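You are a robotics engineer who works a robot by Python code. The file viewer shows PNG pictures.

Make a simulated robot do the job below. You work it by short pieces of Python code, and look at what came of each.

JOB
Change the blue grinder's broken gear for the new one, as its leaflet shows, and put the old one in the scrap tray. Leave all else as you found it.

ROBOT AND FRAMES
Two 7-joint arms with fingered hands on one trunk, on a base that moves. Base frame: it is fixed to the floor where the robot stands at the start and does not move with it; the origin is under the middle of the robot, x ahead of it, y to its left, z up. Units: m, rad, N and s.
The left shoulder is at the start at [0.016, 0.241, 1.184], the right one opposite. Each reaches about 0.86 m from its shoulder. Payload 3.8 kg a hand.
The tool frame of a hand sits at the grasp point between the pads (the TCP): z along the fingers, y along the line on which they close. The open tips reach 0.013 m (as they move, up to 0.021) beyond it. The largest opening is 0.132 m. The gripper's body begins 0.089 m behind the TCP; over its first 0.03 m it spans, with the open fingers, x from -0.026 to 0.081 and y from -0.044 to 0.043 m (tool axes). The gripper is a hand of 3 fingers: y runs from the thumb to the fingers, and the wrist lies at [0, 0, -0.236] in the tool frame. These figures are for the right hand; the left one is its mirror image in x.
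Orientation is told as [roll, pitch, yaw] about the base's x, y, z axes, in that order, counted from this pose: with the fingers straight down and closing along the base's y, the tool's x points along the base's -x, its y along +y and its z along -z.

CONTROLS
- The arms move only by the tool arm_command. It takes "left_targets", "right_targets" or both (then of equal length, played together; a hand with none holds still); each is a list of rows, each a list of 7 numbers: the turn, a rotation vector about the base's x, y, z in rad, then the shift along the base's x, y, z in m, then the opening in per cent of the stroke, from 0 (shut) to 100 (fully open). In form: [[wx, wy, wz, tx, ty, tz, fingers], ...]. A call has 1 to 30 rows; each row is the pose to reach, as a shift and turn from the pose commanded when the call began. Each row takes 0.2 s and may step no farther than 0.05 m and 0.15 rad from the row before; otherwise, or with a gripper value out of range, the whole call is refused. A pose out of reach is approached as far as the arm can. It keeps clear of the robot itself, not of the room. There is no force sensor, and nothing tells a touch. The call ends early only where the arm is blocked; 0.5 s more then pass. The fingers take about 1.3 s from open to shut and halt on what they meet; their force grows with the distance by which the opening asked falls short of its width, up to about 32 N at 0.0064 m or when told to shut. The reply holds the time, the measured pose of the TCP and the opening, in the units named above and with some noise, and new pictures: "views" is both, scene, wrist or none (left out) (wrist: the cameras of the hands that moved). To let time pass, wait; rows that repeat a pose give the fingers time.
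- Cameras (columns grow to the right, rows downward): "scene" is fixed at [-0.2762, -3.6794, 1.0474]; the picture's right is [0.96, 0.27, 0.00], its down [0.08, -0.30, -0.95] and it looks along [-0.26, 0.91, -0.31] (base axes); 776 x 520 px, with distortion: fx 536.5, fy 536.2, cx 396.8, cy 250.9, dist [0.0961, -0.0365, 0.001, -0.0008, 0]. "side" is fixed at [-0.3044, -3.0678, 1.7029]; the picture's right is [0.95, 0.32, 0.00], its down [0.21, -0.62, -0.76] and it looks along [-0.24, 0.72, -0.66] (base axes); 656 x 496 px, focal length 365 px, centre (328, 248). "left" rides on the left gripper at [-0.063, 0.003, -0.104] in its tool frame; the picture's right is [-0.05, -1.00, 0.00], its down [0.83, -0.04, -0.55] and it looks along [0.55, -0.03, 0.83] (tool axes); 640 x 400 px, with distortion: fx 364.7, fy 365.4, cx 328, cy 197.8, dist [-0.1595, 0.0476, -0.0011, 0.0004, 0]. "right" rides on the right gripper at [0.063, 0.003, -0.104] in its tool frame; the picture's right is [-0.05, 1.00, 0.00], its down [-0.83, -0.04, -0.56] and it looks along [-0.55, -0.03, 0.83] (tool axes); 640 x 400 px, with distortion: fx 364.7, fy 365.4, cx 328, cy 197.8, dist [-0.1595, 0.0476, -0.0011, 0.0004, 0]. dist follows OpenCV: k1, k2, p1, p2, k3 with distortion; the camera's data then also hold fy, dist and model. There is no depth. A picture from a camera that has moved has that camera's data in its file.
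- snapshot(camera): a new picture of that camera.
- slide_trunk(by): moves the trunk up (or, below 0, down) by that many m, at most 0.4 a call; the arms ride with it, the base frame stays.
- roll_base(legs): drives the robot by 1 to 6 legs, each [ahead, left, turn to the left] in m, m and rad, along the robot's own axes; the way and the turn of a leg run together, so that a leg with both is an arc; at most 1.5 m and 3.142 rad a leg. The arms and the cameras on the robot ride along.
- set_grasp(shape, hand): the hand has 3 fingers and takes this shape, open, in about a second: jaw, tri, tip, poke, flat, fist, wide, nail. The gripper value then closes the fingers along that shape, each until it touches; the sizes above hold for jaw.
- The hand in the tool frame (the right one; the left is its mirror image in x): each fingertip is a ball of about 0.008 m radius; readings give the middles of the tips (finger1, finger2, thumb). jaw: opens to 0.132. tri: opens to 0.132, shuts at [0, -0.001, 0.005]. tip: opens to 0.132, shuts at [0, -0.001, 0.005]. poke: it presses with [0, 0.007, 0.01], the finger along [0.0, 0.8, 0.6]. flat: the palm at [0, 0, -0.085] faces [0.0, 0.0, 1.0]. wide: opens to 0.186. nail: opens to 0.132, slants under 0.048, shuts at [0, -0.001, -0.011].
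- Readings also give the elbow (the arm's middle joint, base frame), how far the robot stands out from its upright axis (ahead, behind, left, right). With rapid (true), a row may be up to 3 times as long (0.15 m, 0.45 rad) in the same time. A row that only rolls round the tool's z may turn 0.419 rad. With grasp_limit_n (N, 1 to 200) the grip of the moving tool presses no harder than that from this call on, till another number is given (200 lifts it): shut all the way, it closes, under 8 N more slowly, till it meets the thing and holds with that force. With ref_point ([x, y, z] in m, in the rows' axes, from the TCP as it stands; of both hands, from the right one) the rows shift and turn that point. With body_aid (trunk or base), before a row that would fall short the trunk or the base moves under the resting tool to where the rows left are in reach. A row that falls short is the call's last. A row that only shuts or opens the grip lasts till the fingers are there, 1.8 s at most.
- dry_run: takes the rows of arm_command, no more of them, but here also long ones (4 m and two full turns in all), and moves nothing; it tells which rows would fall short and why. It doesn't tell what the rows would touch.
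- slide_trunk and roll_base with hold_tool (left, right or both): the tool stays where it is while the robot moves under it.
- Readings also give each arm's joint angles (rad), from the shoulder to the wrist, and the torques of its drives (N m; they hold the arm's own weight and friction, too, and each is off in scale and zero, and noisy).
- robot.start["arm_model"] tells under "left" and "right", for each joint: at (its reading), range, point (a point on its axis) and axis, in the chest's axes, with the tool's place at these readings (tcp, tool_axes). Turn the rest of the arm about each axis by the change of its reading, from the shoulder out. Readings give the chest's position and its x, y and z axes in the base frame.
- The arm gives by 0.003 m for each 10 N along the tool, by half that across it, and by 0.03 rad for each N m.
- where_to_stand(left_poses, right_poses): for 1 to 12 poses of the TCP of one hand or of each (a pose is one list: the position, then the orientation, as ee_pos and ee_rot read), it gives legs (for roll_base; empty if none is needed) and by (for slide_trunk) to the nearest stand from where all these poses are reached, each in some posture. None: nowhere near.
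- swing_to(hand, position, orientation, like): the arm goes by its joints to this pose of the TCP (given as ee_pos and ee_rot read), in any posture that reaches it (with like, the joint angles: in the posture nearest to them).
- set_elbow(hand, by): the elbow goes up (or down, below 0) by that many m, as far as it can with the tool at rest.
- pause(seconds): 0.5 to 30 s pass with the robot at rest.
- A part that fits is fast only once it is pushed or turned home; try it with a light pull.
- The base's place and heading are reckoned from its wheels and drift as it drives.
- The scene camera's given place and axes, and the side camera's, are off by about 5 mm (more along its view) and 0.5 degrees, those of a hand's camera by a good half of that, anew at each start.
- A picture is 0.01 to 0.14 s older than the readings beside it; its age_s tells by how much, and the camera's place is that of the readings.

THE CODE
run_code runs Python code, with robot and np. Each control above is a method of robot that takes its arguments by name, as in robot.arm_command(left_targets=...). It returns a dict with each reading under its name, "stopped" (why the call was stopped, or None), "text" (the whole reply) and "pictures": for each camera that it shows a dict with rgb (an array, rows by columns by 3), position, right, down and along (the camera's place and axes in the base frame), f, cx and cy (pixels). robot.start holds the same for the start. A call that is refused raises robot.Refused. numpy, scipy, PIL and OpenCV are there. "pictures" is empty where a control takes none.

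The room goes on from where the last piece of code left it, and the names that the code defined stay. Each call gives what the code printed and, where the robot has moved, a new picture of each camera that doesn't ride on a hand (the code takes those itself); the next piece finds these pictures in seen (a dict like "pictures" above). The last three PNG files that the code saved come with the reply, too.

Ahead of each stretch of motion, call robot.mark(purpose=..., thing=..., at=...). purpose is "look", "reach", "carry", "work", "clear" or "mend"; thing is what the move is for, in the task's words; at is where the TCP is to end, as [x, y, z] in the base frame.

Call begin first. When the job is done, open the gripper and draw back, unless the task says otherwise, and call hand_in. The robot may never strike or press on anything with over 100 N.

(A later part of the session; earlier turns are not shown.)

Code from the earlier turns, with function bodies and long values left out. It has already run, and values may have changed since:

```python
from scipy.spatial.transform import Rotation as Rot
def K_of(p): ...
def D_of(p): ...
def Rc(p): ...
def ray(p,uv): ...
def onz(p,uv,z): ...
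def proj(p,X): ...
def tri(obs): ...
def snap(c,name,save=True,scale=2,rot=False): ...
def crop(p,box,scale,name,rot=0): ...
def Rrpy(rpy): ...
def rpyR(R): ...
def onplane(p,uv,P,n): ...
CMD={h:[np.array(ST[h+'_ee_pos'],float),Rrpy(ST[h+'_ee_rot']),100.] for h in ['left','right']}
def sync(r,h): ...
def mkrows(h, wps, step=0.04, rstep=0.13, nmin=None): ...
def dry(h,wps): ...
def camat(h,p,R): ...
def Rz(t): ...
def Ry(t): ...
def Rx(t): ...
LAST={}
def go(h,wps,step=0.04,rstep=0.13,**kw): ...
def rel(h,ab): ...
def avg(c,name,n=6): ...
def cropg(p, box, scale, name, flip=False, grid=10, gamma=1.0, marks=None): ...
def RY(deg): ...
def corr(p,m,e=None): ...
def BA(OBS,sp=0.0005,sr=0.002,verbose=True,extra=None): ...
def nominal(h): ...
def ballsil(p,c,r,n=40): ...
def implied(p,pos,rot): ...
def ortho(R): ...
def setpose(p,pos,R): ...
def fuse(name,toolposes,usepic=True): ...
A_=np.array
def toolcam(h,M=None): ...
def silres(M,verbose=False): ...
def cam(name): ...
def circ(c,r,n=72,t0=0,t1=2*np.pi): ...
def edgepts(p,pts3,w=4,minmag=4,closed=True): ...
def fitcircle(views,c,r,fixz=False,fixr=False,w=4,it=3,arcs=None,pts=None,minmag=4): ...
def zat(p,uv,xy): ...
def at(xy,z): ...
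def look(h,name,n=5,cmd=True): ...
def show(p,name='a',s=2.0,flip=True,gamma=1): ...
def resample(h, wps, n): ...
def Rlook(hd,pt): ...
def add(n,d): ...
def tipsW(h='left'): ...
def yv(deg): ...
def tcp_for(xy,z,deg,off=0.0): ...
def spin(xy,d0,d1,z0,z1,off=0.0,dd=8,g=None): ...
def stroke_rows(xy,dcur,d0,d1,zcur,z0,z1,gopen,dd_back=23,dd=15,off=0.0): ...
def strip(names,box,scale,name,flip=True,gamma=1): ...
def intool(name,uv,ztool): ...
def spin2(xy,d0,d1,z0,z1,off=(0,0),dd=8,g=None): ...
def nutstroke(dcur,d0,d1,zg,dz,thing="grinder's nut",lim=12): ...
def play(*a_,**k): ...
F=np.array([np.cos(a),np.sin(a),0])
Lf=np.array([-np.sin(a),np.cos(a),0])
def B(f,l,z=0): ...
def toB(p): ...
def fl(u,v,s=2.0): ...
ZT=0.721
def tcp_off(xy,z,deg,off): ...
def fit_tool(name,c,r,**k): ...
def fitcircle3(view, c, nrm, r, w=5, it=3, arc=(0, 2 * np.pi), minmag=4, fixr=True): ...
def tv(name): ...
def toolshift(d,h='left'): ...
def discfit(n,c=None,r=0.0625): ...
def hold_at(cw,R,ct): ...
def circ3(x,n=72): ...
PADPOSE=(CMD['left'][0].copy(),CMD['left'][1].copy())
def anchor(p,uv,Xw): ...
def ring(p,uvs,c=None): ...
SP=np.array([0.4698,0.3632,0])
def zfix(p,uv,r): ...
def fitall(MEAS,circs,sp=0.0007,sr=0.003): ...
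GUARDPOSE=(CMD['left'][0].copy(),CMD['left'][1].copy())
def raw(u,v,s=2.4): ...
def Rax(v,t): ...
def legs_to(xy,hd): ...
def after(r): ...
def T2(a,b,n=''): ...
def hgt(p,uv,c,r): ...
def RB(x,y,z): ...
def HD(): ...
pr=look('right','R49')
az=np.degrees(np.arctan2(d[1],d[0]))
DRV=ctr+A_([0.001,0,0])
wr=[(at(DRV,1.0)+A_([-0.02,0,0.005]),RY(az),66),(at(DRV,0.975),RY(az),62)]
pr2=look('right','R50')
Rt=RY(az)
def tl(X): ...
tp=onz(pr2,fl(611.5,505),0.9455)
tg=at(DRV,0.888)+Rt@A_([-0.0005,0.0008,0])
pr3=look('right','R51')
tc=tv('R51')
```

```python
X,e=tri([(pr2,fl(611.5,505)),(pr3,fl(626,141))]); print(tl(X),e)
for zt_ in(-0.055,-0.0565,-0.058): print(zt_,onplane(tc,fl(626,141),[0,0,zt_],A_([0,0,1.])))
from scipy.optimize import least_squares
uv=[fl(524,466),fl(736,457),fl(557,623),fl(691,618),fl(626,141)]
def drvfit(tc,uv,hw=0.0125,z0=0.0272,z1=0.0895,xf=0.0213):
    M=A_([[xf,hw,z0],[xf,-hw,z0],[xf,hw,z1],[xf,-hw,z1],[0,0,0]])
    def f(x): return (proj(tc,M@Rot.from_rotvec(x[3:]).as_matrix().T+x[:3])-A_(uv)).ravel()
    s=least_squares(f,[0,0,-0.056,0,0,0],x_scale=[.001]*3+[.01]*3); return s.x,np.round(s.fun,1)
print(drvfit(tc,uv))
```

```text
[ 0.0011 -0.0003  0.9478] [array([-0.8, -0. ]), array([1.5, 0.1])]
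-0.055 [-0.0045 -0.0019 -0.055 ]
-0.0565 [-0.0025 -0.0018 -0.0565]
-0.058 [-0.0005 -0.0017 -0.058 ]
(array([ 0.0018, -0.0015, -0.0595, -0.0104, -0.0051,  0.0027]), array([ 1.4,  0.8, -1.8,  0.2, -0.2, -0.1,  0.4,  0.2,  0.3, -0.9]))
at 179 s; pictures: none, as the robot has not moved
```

```python
go('right',[(None,None,0,1),(None,None,0,1)],grasp_limit_n=200)
print(LAST['right_fingertips'],LAST['left_width'])
pr4=look('right','R52'); show(pr4,'a',2.0)
DRVGRIP=dict(cmd=[CMD['right'][0].copy(),CMD['right'][1].copy()],meas=[A_(LAST['right_ee_pos']),A_(LAST['right_ee_rot'])],base=list(LAST['robot x, y, heading']),DRV=DRV.copy(),az=az)
```

```text
right t 180.6 pos [ 0.9895 -0.3174  0.89  ] rot [0.    0.    1.266] err mm [-0.9 -0.3  2. ] rerr [0.    0.    0.001] w 0.0376 
  q [1.133, 1.042, -0.923, 1.278, 1.388, -1.559, -1.78] 
  tau [16.23, 8.67, 6.62, 0.49, -0.14, 0.03, 0.0]
[[0.0117, 0.027, 0.0055], [-0.012, 0.0263, 0.0048], [-0.0005, -0.0258, 0.0031]] 0.012
at 181 s; pictures: scene, side, a.png
```

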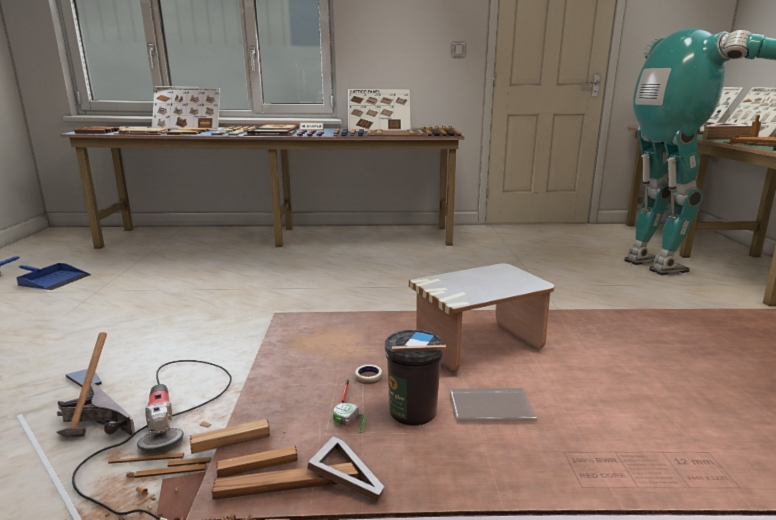

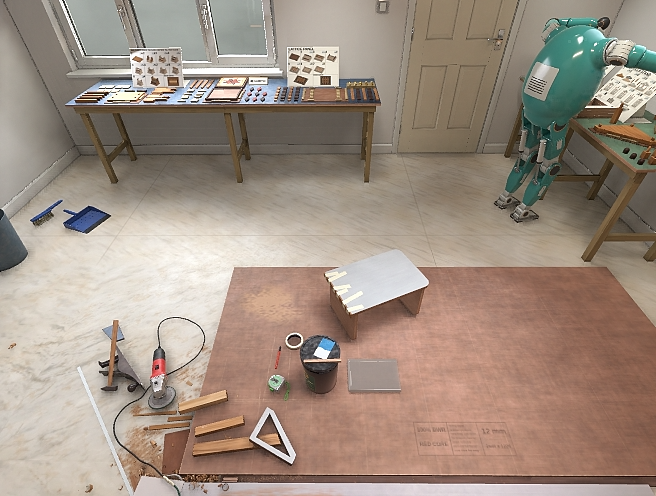

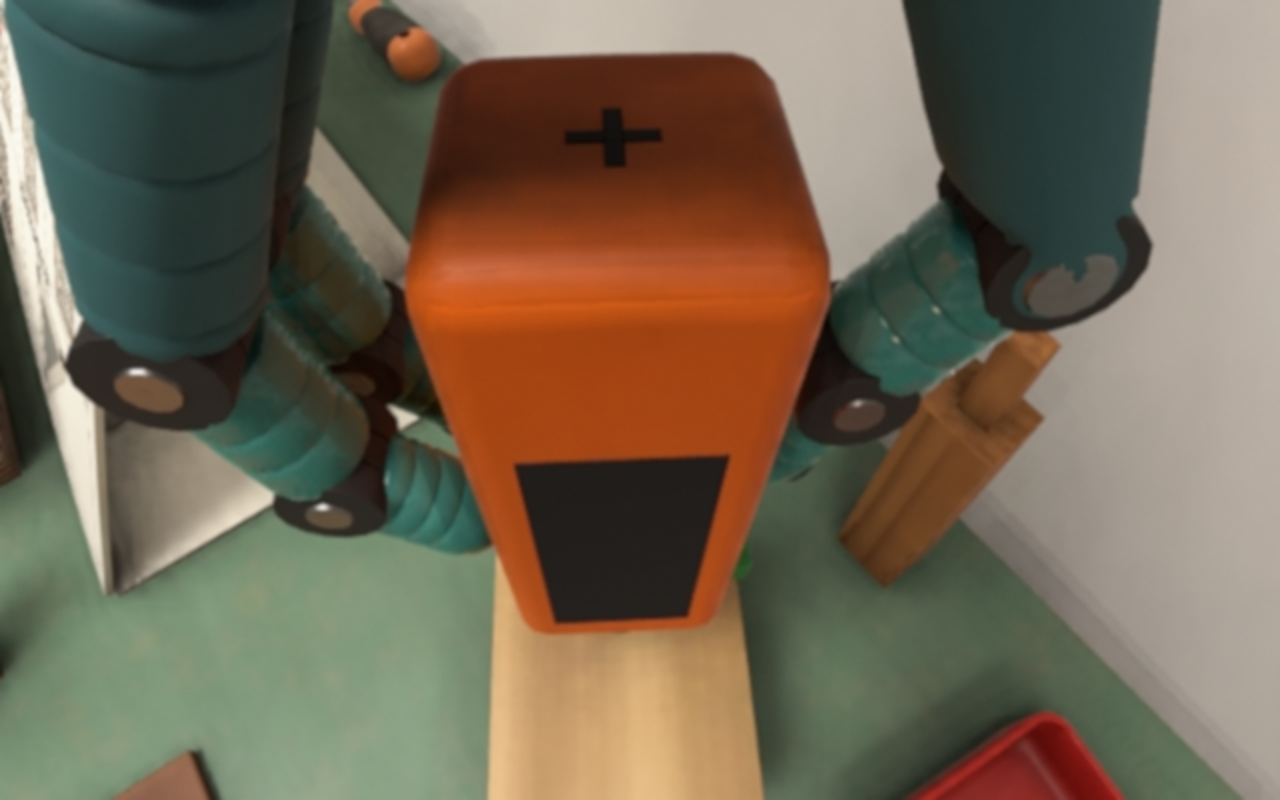

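```python
robot.mark(purpose='carry',thing='screwdriver',at=list(map(float,B(-0.026,-0.026,0.96))))
p0=CMD['right'][0]
go('right',[(at(p0,0.898),None,0,1),(at(p0,0.92),None,0,1),(at(p0,0.975),None,0,2)])
pr5=look('right','R53'); pl5=look('left','L53'); show(pr5,'a',2.0); show(pl5,'b',2.0)
cropg(pr5,(290,20,370,100),10,'c',flip=True,grid=10)
```

```text
right t 181.8 pos [ 0.9882 -0.3191  0.9773] rot [-0.001  0.     1.266] err mm [-2.2 -2.   2.3] rerr [-0.    -0.001  0.001] w 0.0376 
  q [1.265, 1.11, -0.897, 1.319, 1.466, -1.707, -1.756] 
  tau [17.92, 8.08, 6.93, 0.26, -0.02, -0.09, 0.02]
at 182 s; pictures: scene, side, a.png, b.png, c.png
```

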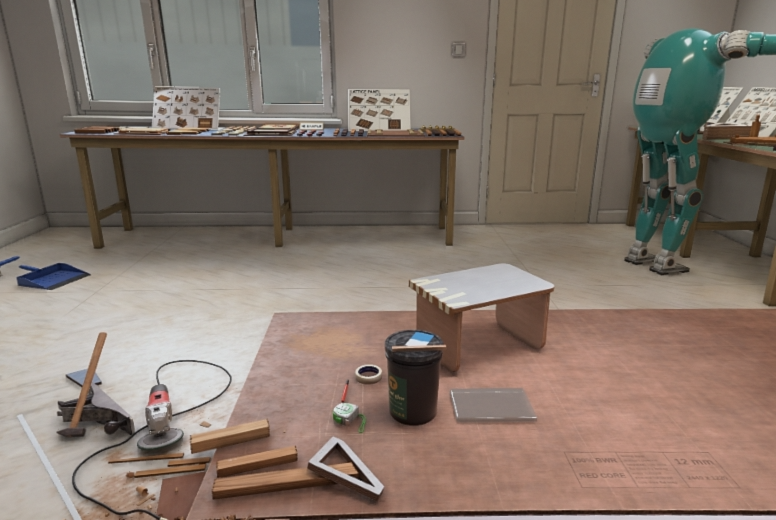

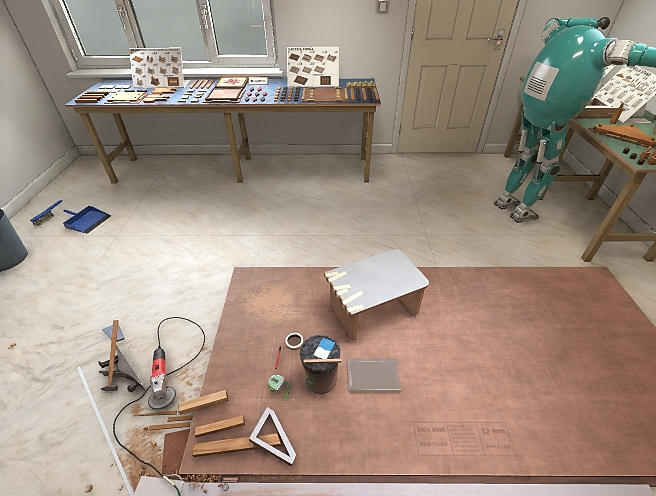

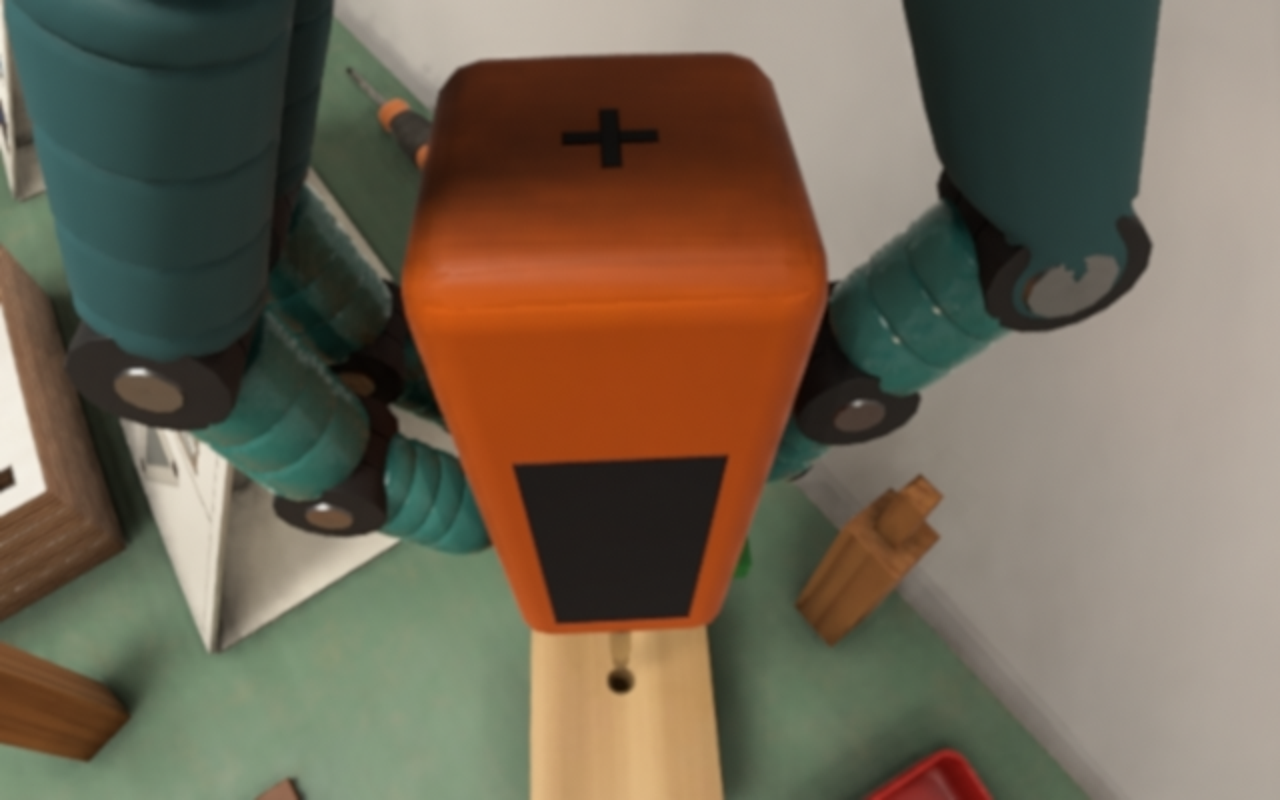

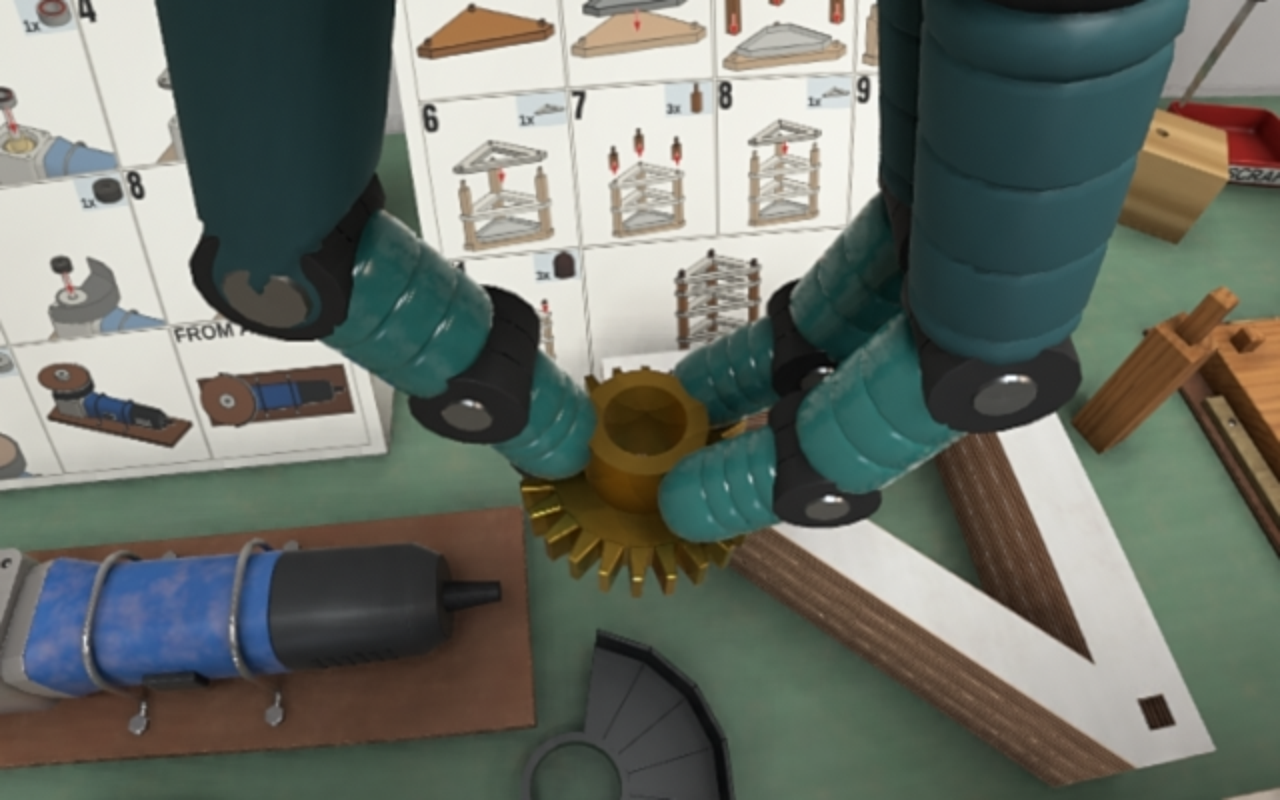

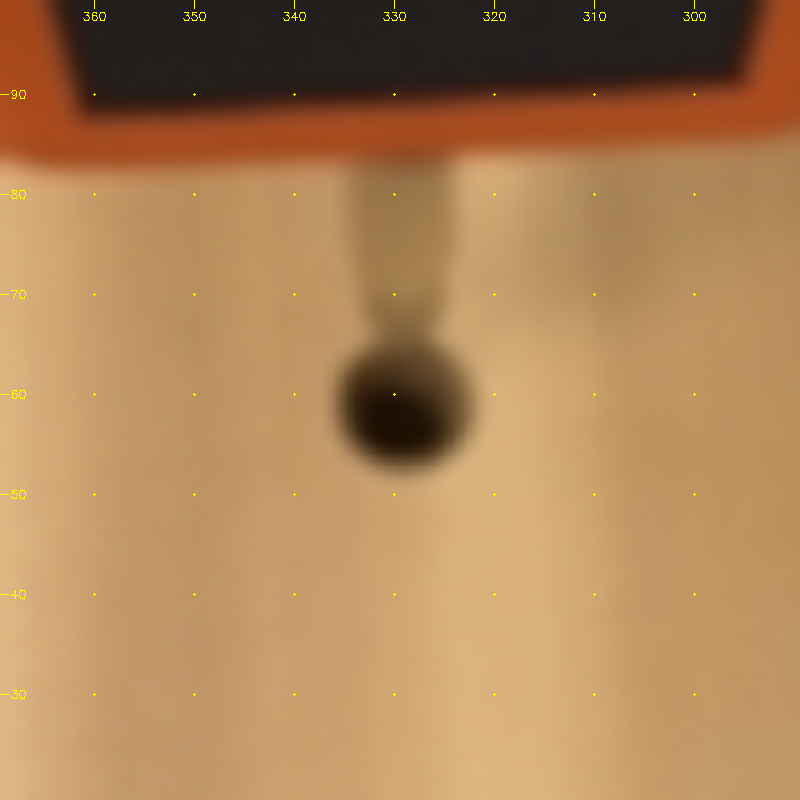

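```python
hL=onz(pl5,fl(1163,132),0.7895); print('tip z',zat(pl5,fl(1179,108),hL))
tc=tv('R53'); print('tip in tool',onplane(tc,(329.3,63.5),[0,0,0.165],A_([0,0,1.])),'hole',onplane(tc,(329,58.8),[0,0,0.976-0.7895],A_([0,0,1.])))
ft=onz(pl5,fl(1100,430),ZT); print('post',toB(ft),zat(pl5,fl(1222,295),ft))
s=seen['scene']; c=seen['side']
for nm,uv in [('handle',(597,84)),('handle end',(586,82))]: print(nm,toB(onplane(s,uv,B(0,0.345),at(Lf,0) if len(Lf)==2 else Lf)))
print('door frame bottom',toB(onz(s,(486,222),0)),toB(onz(s,(603,222),0)), toB(onz(c,(400,153),0)),toB(onz(c,(480,153),0)))
cropg(s,(560,10,776,300),4,'a',grid=40)
```

```text
tip z [ 0.9898 -0.3202  0.8119]
tip in tool [ 0.0009 -0.0004  0.165 ] hole [-0.0004 -0.0007  0.1865]
post [ 0.0709 -0.6592  0.721 ] [ 0.74   -0.2412  0.8514]
handle [-0.4101  0.345   0.977 ]
handle end [-0.4886  0.345   0.9914]
door frame bottom [-1.1457  0.2834  0.    ] [-0.2806  0.2495  0.    ] [-1.0884  0.4195  0.    ] [-0.2731  0.4287  0.    ]
at 182 s; pictures: a.png
```

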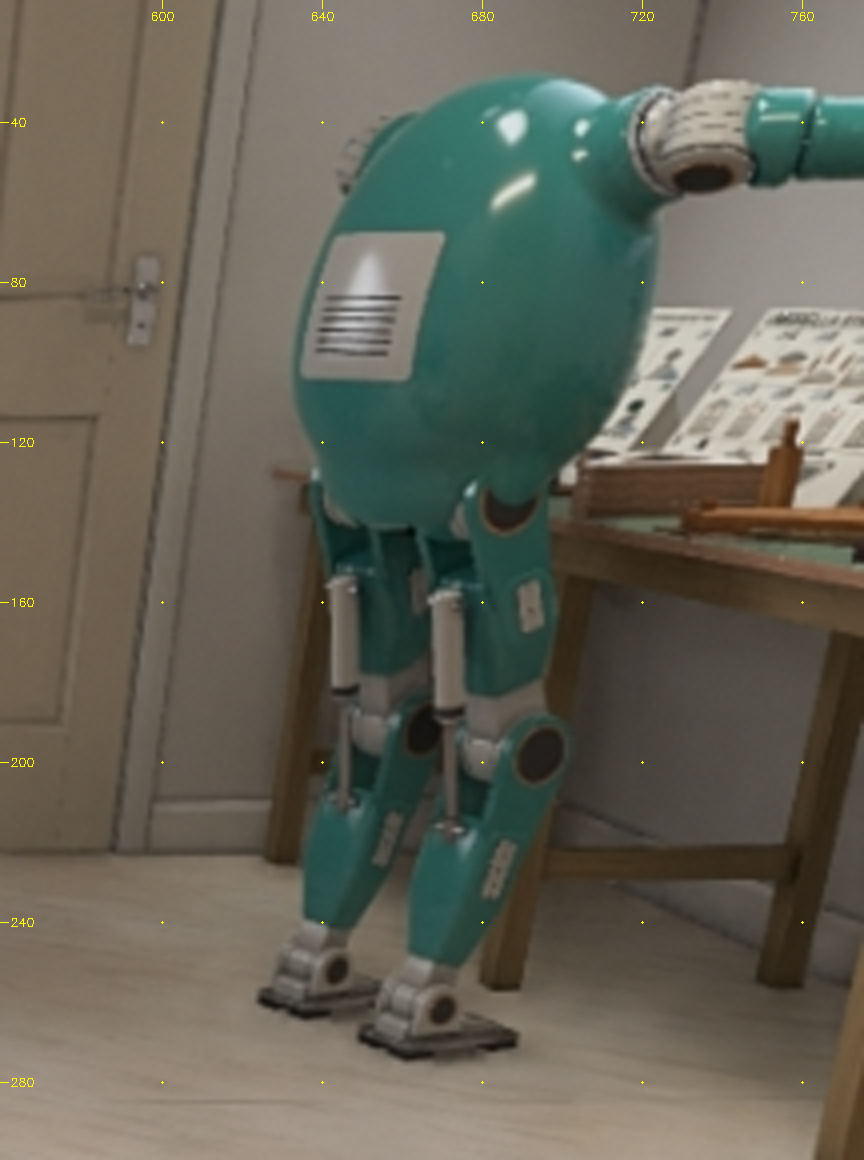

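```python
STANDREF=dict(pic='R53',cmd=[CMD['right'][0].copy(),CMD['right'][1].copy()],hole_uv=(329,58.8),tip_uv=(329.3,63.5))
p0=CMD['right'][0]
wr=[(B(0.235,-0.785,1.025),RY(az-18),0),(RB(0.40,-0.20,1.04),RY(HD()-35),0)]
wl=[(RB(0.375,0.10,0.93),RY(HD()+143),0)]
dry('right',wr); dry('left',wl)
Wst=B(-0.365,-0.305); print(legs_to(Wst,np.radians(57.75)))
```

```text
every row is in reach
right fingertips at the last pose, as now bent (base frame): [[0.773, -0.243, 1.037], [0.797, -0.243, 1.037], [0.786, -0.296, 1.039]]
every row is in reach
left fingertips at the last pose, as now bent (base frame): [[0.578, -0.054, 0.926], [0.602, -0.056, 0.926], [0.591, -0.028, 0.927]]
[0.13368792207311136, 0.3042508553047338, 0.3799276430267252]
at 182 s; pictures: scene, side
```

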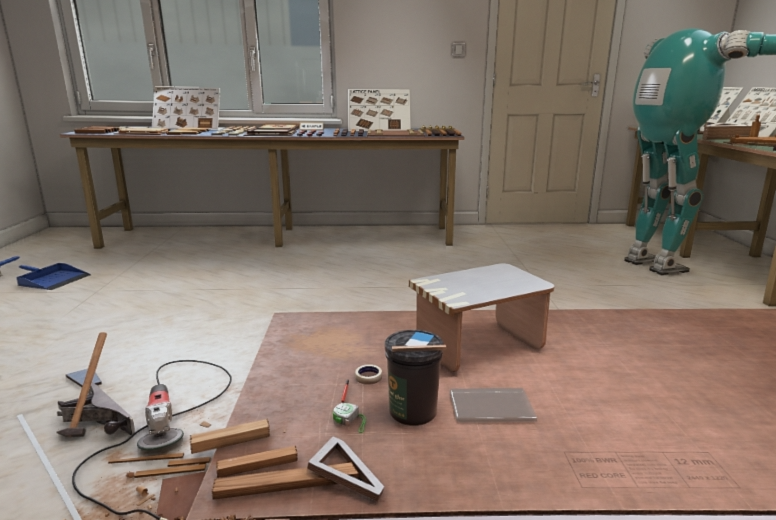

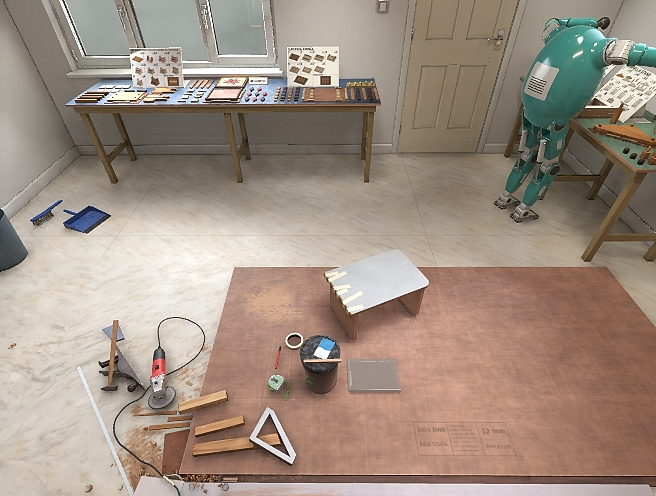

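```python
abr=resample('right',wr,10); abl=resample('left',wl,10)
play(left=abl,right=abr)
Wst=B(-0.358,-0.30)
r=robot.roll_base(legs=[legs_to(Wst,np.radians(57.75))]); after(r)
pr=look('right','R54'); pl=look('left','L54'); show(pr,'a',2.0); show(pl,'b',2.0)
```

```text
left t 184.7 pos [ 0.5902 -0.0415  0.9321] rot [0.001 0.003 3.122] err mm [ 0.5 -0.4  2.1] rerr [-0.001 -0.003 -0.002] w 0.012 
  q [1.299, 0.813, -1.058, 2.03, -1.716, 1.693, 2.358] 
  tau [13.75, 6.02, 8.56, 0.57, 0.19, 0.07, -0.15]
right t 184.7 pos [ 0.7833 -0.2694  1.0423] rot [0.003 0.005 0.023] err mm [-2.9 -0.3  2.3] rerr [0.003 0.005 0.006] w 0.0374 
  q [1.396, 1.136, -0.895, 2.0, 1.705, -1.785, 0.216] 
  tau [14.32, 6.12, 6.77, -0.88, -0.02, 0.02, -0.01]
stopped in leg 1: the robot was blocked (the scanner: something stands in the base's way); the commanded pose is now the measured one base [0.3413, -0.325, 0.646] bench [-0.332 -0.616  0.   ] chest [0.3257, -0.3348, 1.184] [0.7905, 0.5999, -0.1238]
left [0.5784, -0.0176, 0.9322] [0.0, 0.004, -3.14] [-0.013 -0.396  0.932] 0.012 [1.299, 0.815, -1.058, 2.028, -1.717, 1.693, 2.358] elbow [-0.175 -0.148  1.135]
right [0.7788, -0.2429, 1.0429] [0.005, 0.007, 0.044] [ 0.11  -0.671  1.043] 0.0374 [1.396, 1.136, -0.895, 2.0, 1.707, -1.787, 0.216] elbow [ 0.067 -0.96   1.208]
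at 187 s; pictures: scene, side, a.png, b.png
```

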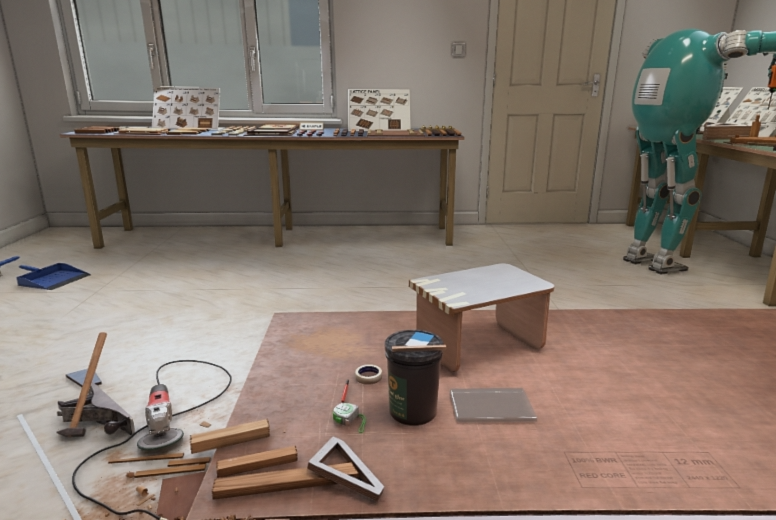

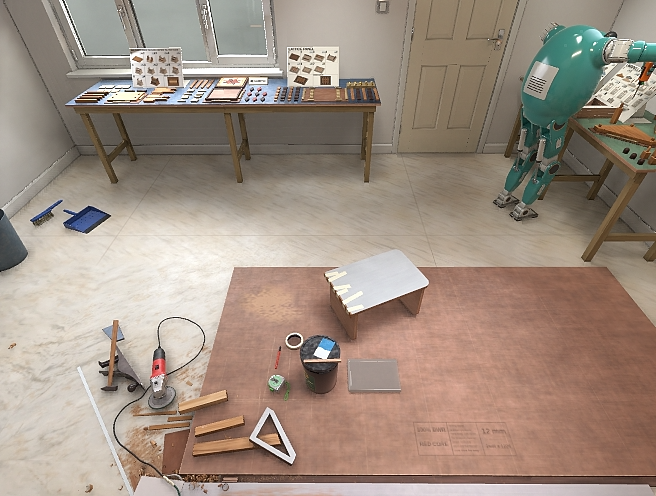

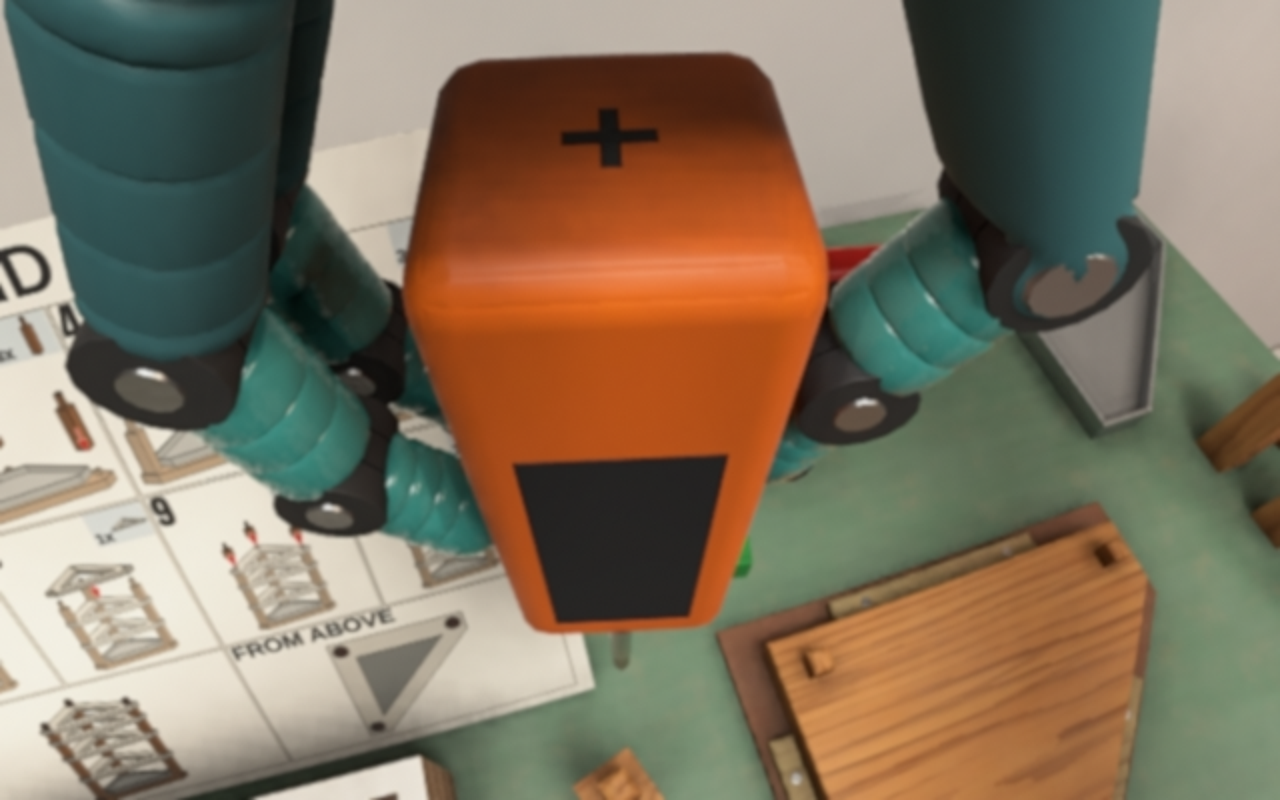

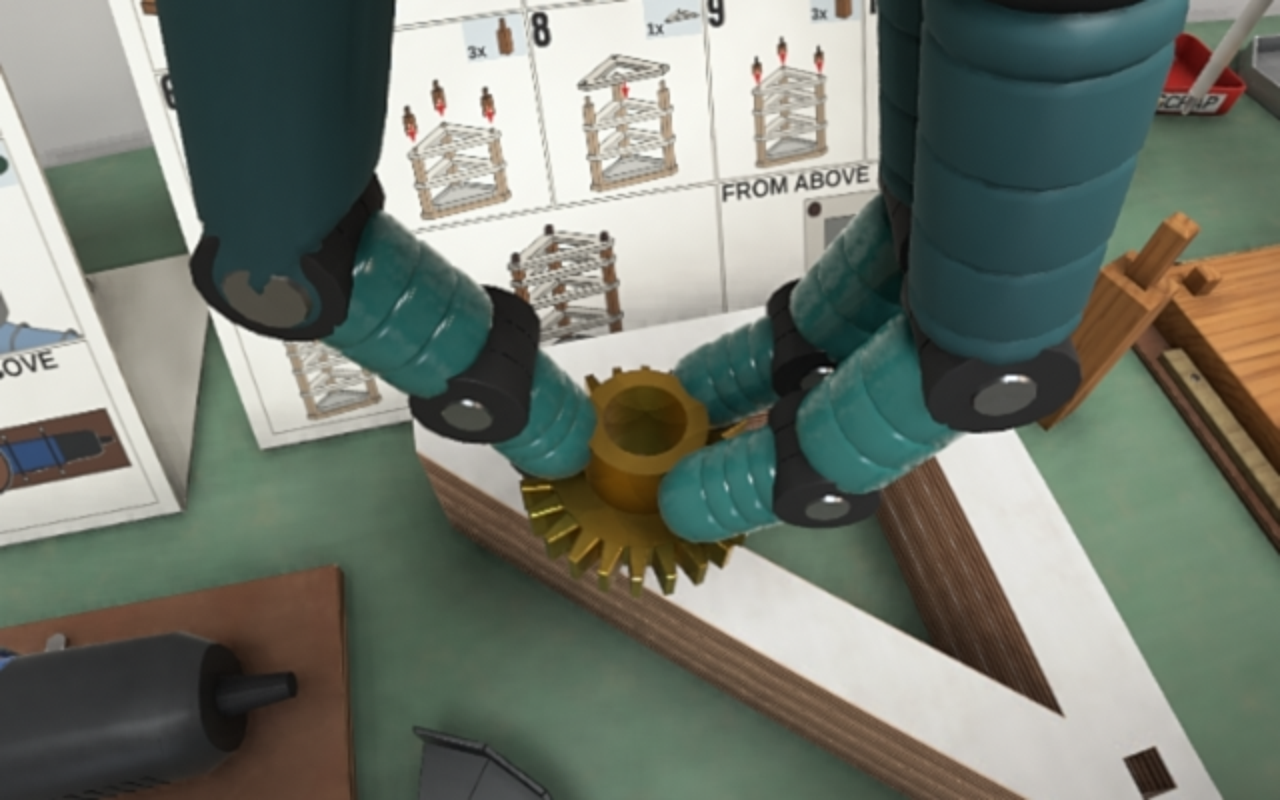

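```python
def legs_path(pts):
    x,y,h=LAST['robot x, y, heading']; out=[]
    for xy,hd in pts:
        d=np.array(xy[:2])-[x,y]; t=hd-h; c,s=np.cos(h+t/2),np.sin(h+t/2); k=1 if abs(t)<1e-3 else (t/2)/np.sin(t/2)
        out.append([float(k*(c*d[0]+s*d[1])),float(k*(-s*d[0]+c*d[1])),float(t)]); x,y=xy[:2]; h=hd
    return out
lg=legs_path([(B(-0.44,-0.52),np.radians(45)),(B(-0.358,-0.295),np.radians(57.75))]); print(lg)
r=robot.roll_base(legs=lg); after(r)
pr=look('right','R55'); pl=look('left','L55'); show(pr,'a',2.0); show(pl,'b',2.0)
```

```text
[[-0.06108943629102962, 0.13111651427893367, 0.13939816339744826], [0.1932731289190589, 0.14223832795535318, 0.22252947962927694]]
None base [0.2186, -0.0242, 0.987] bench [-0.357 -0.292  0.   ] chest [0.2111, -0.0389, 1.1823] [0.5461, 0.8285, -0.1243]
left [0.3446, 0.3439, 0.9309] [0.0, 0.002, -2.8] [-0.125  0.02   0.931] 0.0116 [1.299, 0.815, -1.058, 2.028, -1.717, 1.693, 2.358] elbow [-0.362  0.2    1.133]
right [0.6068, 0.1973, 1.0427] [0.002, 0.005, 0.381] [ 0.08  -0.2    1.043] 0.0374 [1.396, 1.136, -0.895, 2.0, 1.707, -1.787, 0.216] elbow [ 0.136 -0.489  1.21 ]
at 191 s; pictures: scene, side, a.png, b.png
```

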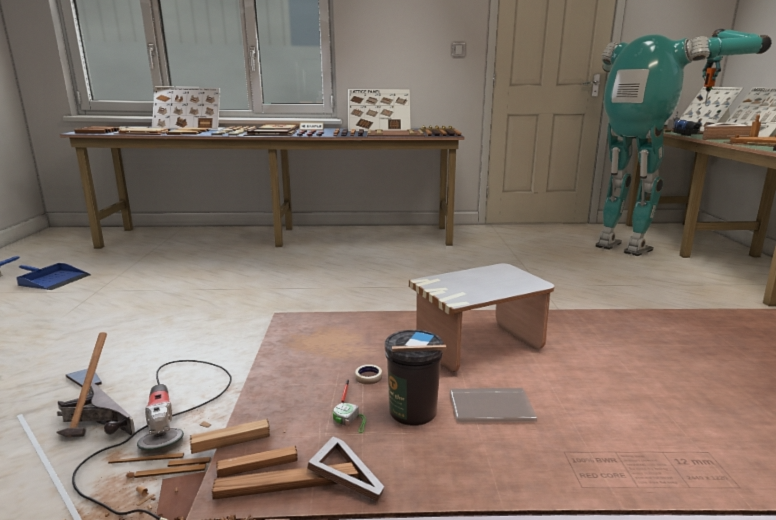

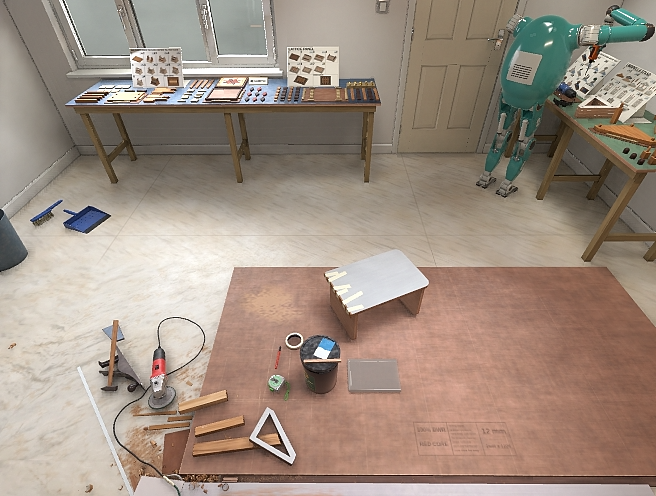

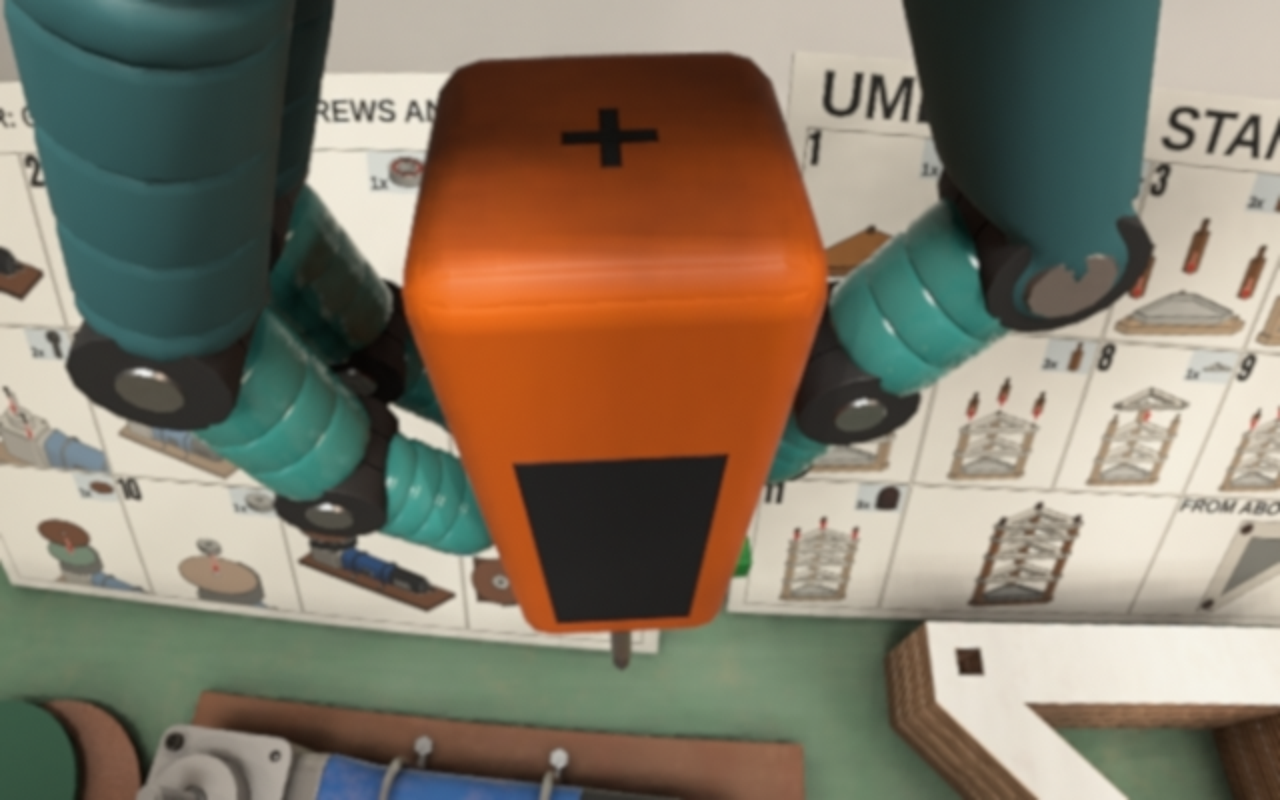

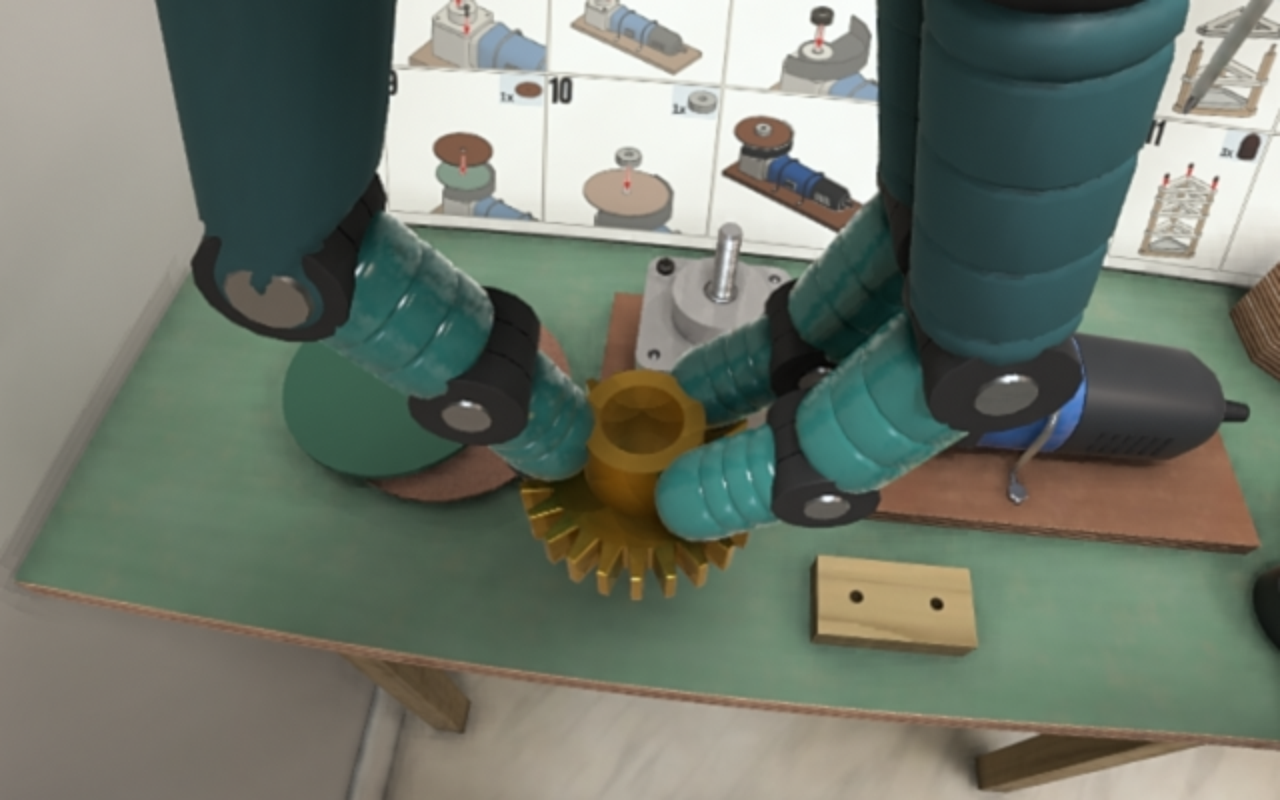

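```python
SP0=SP.copy();F0=F.copy();Lf0=Lf.copy(); print(SP0,F0,Lf0)
A0=np.arctan2(F0[1],F0[0])
def register(obs):
    P=[];Q=[]
    for p,uv,b in obs: P.append(onz(p,uv,b[2])[:2]); Q.append(b[:2])
    P=A_(P);Q=A_(Q); pc,qc=P.mean(0),Q.mean(0); H=(Q-qc).T@(P-pc); a=np.arctan2(H[0,1]-H[1,0],H[0,0]+H[1,1])
    R=A_([[np.cos(a),-np.sin(a)],[np.sin(a),np.cos(a)]]); t=pc-R@qc
    print('res mm',np.round((Q@R.T+t-P)*1000,1).tolist(),'origin',t,'deg',np.degrees(a)); return t,a
def setbench(t,a):
    global SP,F,Lf,ADEG
    n=len(SP0); SP=A_([t[0],t[1],0.][:n]) if n==2 else A_([t[0],t[1],SP0[2]]); F=A_([np.cos(a),np.sin(a),0.][:len(F0)]); Lf=A_([-np.sin(a),np.cos(a),0.][:len(F0)]); ADEG=np.degrees(a)
t,a=register([(pl,fl(729,231),(0,0,0.8397)),(pl,fl(654,354),(-0.026,0.026,0.790)),(pl,fl(774,279),(0.026,-0.026,0.790)),(pl,fl(665,266),(0.026,0.026,0.7935)),(pl,fl(856,597),(-0.105,-0.0723,0.7364)),(pl,fl(936,604),(-0.105,-0.1083,0.7364)),(pl,fl(1257,545),(-0.06,-0.285,0.731)),(pl,fl(615,293),(0.06,0.054,0.731))])
t2,a2=register([(pr,fl(175,741),(0.026,0.026,0.7935)),(pr,fl(275,753),(0.026,-0.026,0.790)),(pr,fl(801,745),(0.06,-0.285,0.731)),(pr,fl(204,691),(0.06,0.054,0.731))])
setbench(t,a); print(SP,F,Lf,toB(at(LAST['robot x, y, heading'],0)))
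print(PADPOSE,GUARDPOSE)
```

```text
[0.4698 0.3632 0.    ] [0.9524 0.3049 0.    ] [-0.3049  0.9524  0.    ]
res mm [[-0.6, -0.1], [-0.5, 0.4], [0.5, 0.4], [1.9, 1.5], [-0.2, -0.3], [-0.1, -0.5], [-0.1, -1.5], [-0.9, 0.0]] origin [0.4955 0.362 ] deg 15.604362738218747
res mm [[-0.1, 1.5], [-1.1, -0.7], [0.5, -0.4], [0.7, -0.4]] origin [0.4975 0.3613] deg 15.154426669735923
[0.4955 0.362  0.    ] [0.9631 0.269  0.    ] [-0.269   0.9631  0.    ] [-0.3706 -0.2975  0.    ]
(array([0.3991, 0.5228, 0.7375]), array([[ 0.2232, -0.9744, -0.028 ],
       [-0.9668, -0.225 ,  0.1215],
       [-0.1247,  0.    , -0.9922]])) (array([0.4753, 0.0258, 0.7418]), array([[ 0.9966,  0.0821,  0.0107],
       [ 0.0828, -0.9882, -0.1292],
       [ 0.    ,  0.1296, -0.9916]]))
at 191 s; pictures: none, as the robot has not moved
```

```python
THR=137.6
def RL(azb,tilt): return Rz(np.radians(azb+ADEG))@Ry(-np.radians(tilt))@RY(180)
dry('right',[(B(-0.026,-0.026,1.01),RY(THR),0),(B(-0.026,-0.026,0.955),None,0),(B(0.026,0.026,1.03),None,0),(B(0.026,0.026,0.955),None,0),(B(-0.105,-0.07,1.0),None,0),(B(-0.105,-0.108,0.9),None,0)])
GP=B(-0.105,0.0,0.7458)
dry('left',[(at(GP,0.78),RY(185),0),(GP,None,0),(at(GP,0.79),None,50),(B(-0.071,0.076,0.83),RL(-58,35),100)])
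tc=tv('L55'); x,m=fitcircle3(tc,A_([0.002,0.001,-0.001]),A_([0,0,1.]),0.0109); print(x,m)
x0,m=fitcircle3(tv('L47'),A_([0.002,0.001,-0.001]),A_([0,0,1.]),0.0109); print(x0,m)
```

```text
every row is in reach
right fingertips at the last pose, as now bent (base frame): [[0.414, 0.201, 0.895], [0.396, 0.218, 0.895], [0.441, 0.249, 0.897]]
every row is in reach
left fingertips at the last pose, as now bent (base frame): [[0.393, 0.411, 0.82], [0.407, 0.396, 0.833], [0.419, 0.424, 0.827]]
[-0.0022  0.0017 -0.0046 -0.1008 -0.0223  0.0109] 0.14044932090359447
[-0.007   0.0005 -0.0146 -0.3432 -0.0211  0.0109] 0.20093038962298945
at 191 s; pictures: scene, side
```

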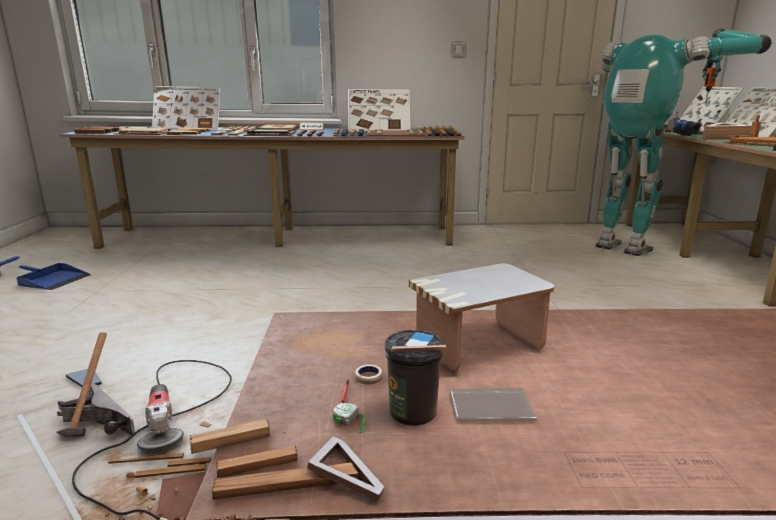

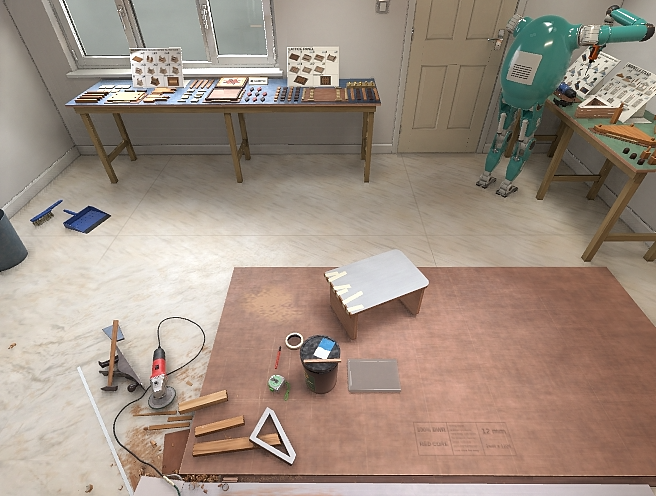

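```python
robot.mark(purpose='carry',thing='new gear',at=list(map(float,GP)))
go('left',[(at(GP,0.79),RY(172),0,4),(at(GP,0.757),RY(170),0,1),(at(GP,0.7452),None,0,2)])
p=look('left','L56'); show(p,'a',2.0)
```

```text
left t 193.0 pos [0.3943 0.3324 0.7454] rot [0.004 0.    2.969] err mm [-0.1 -1.4  0.2] rerr [-0.004  0.001  0.002] w 0.0115 
  q [1.134, 0.55, -1.328, 1.639, -2.026, 1.395, 1.735] 
  tau [14.57, 4.26, 8.04, 2.5, 0.15, -0.05, -0.22]
at 193 s; pictures: scene, side, a.png
```

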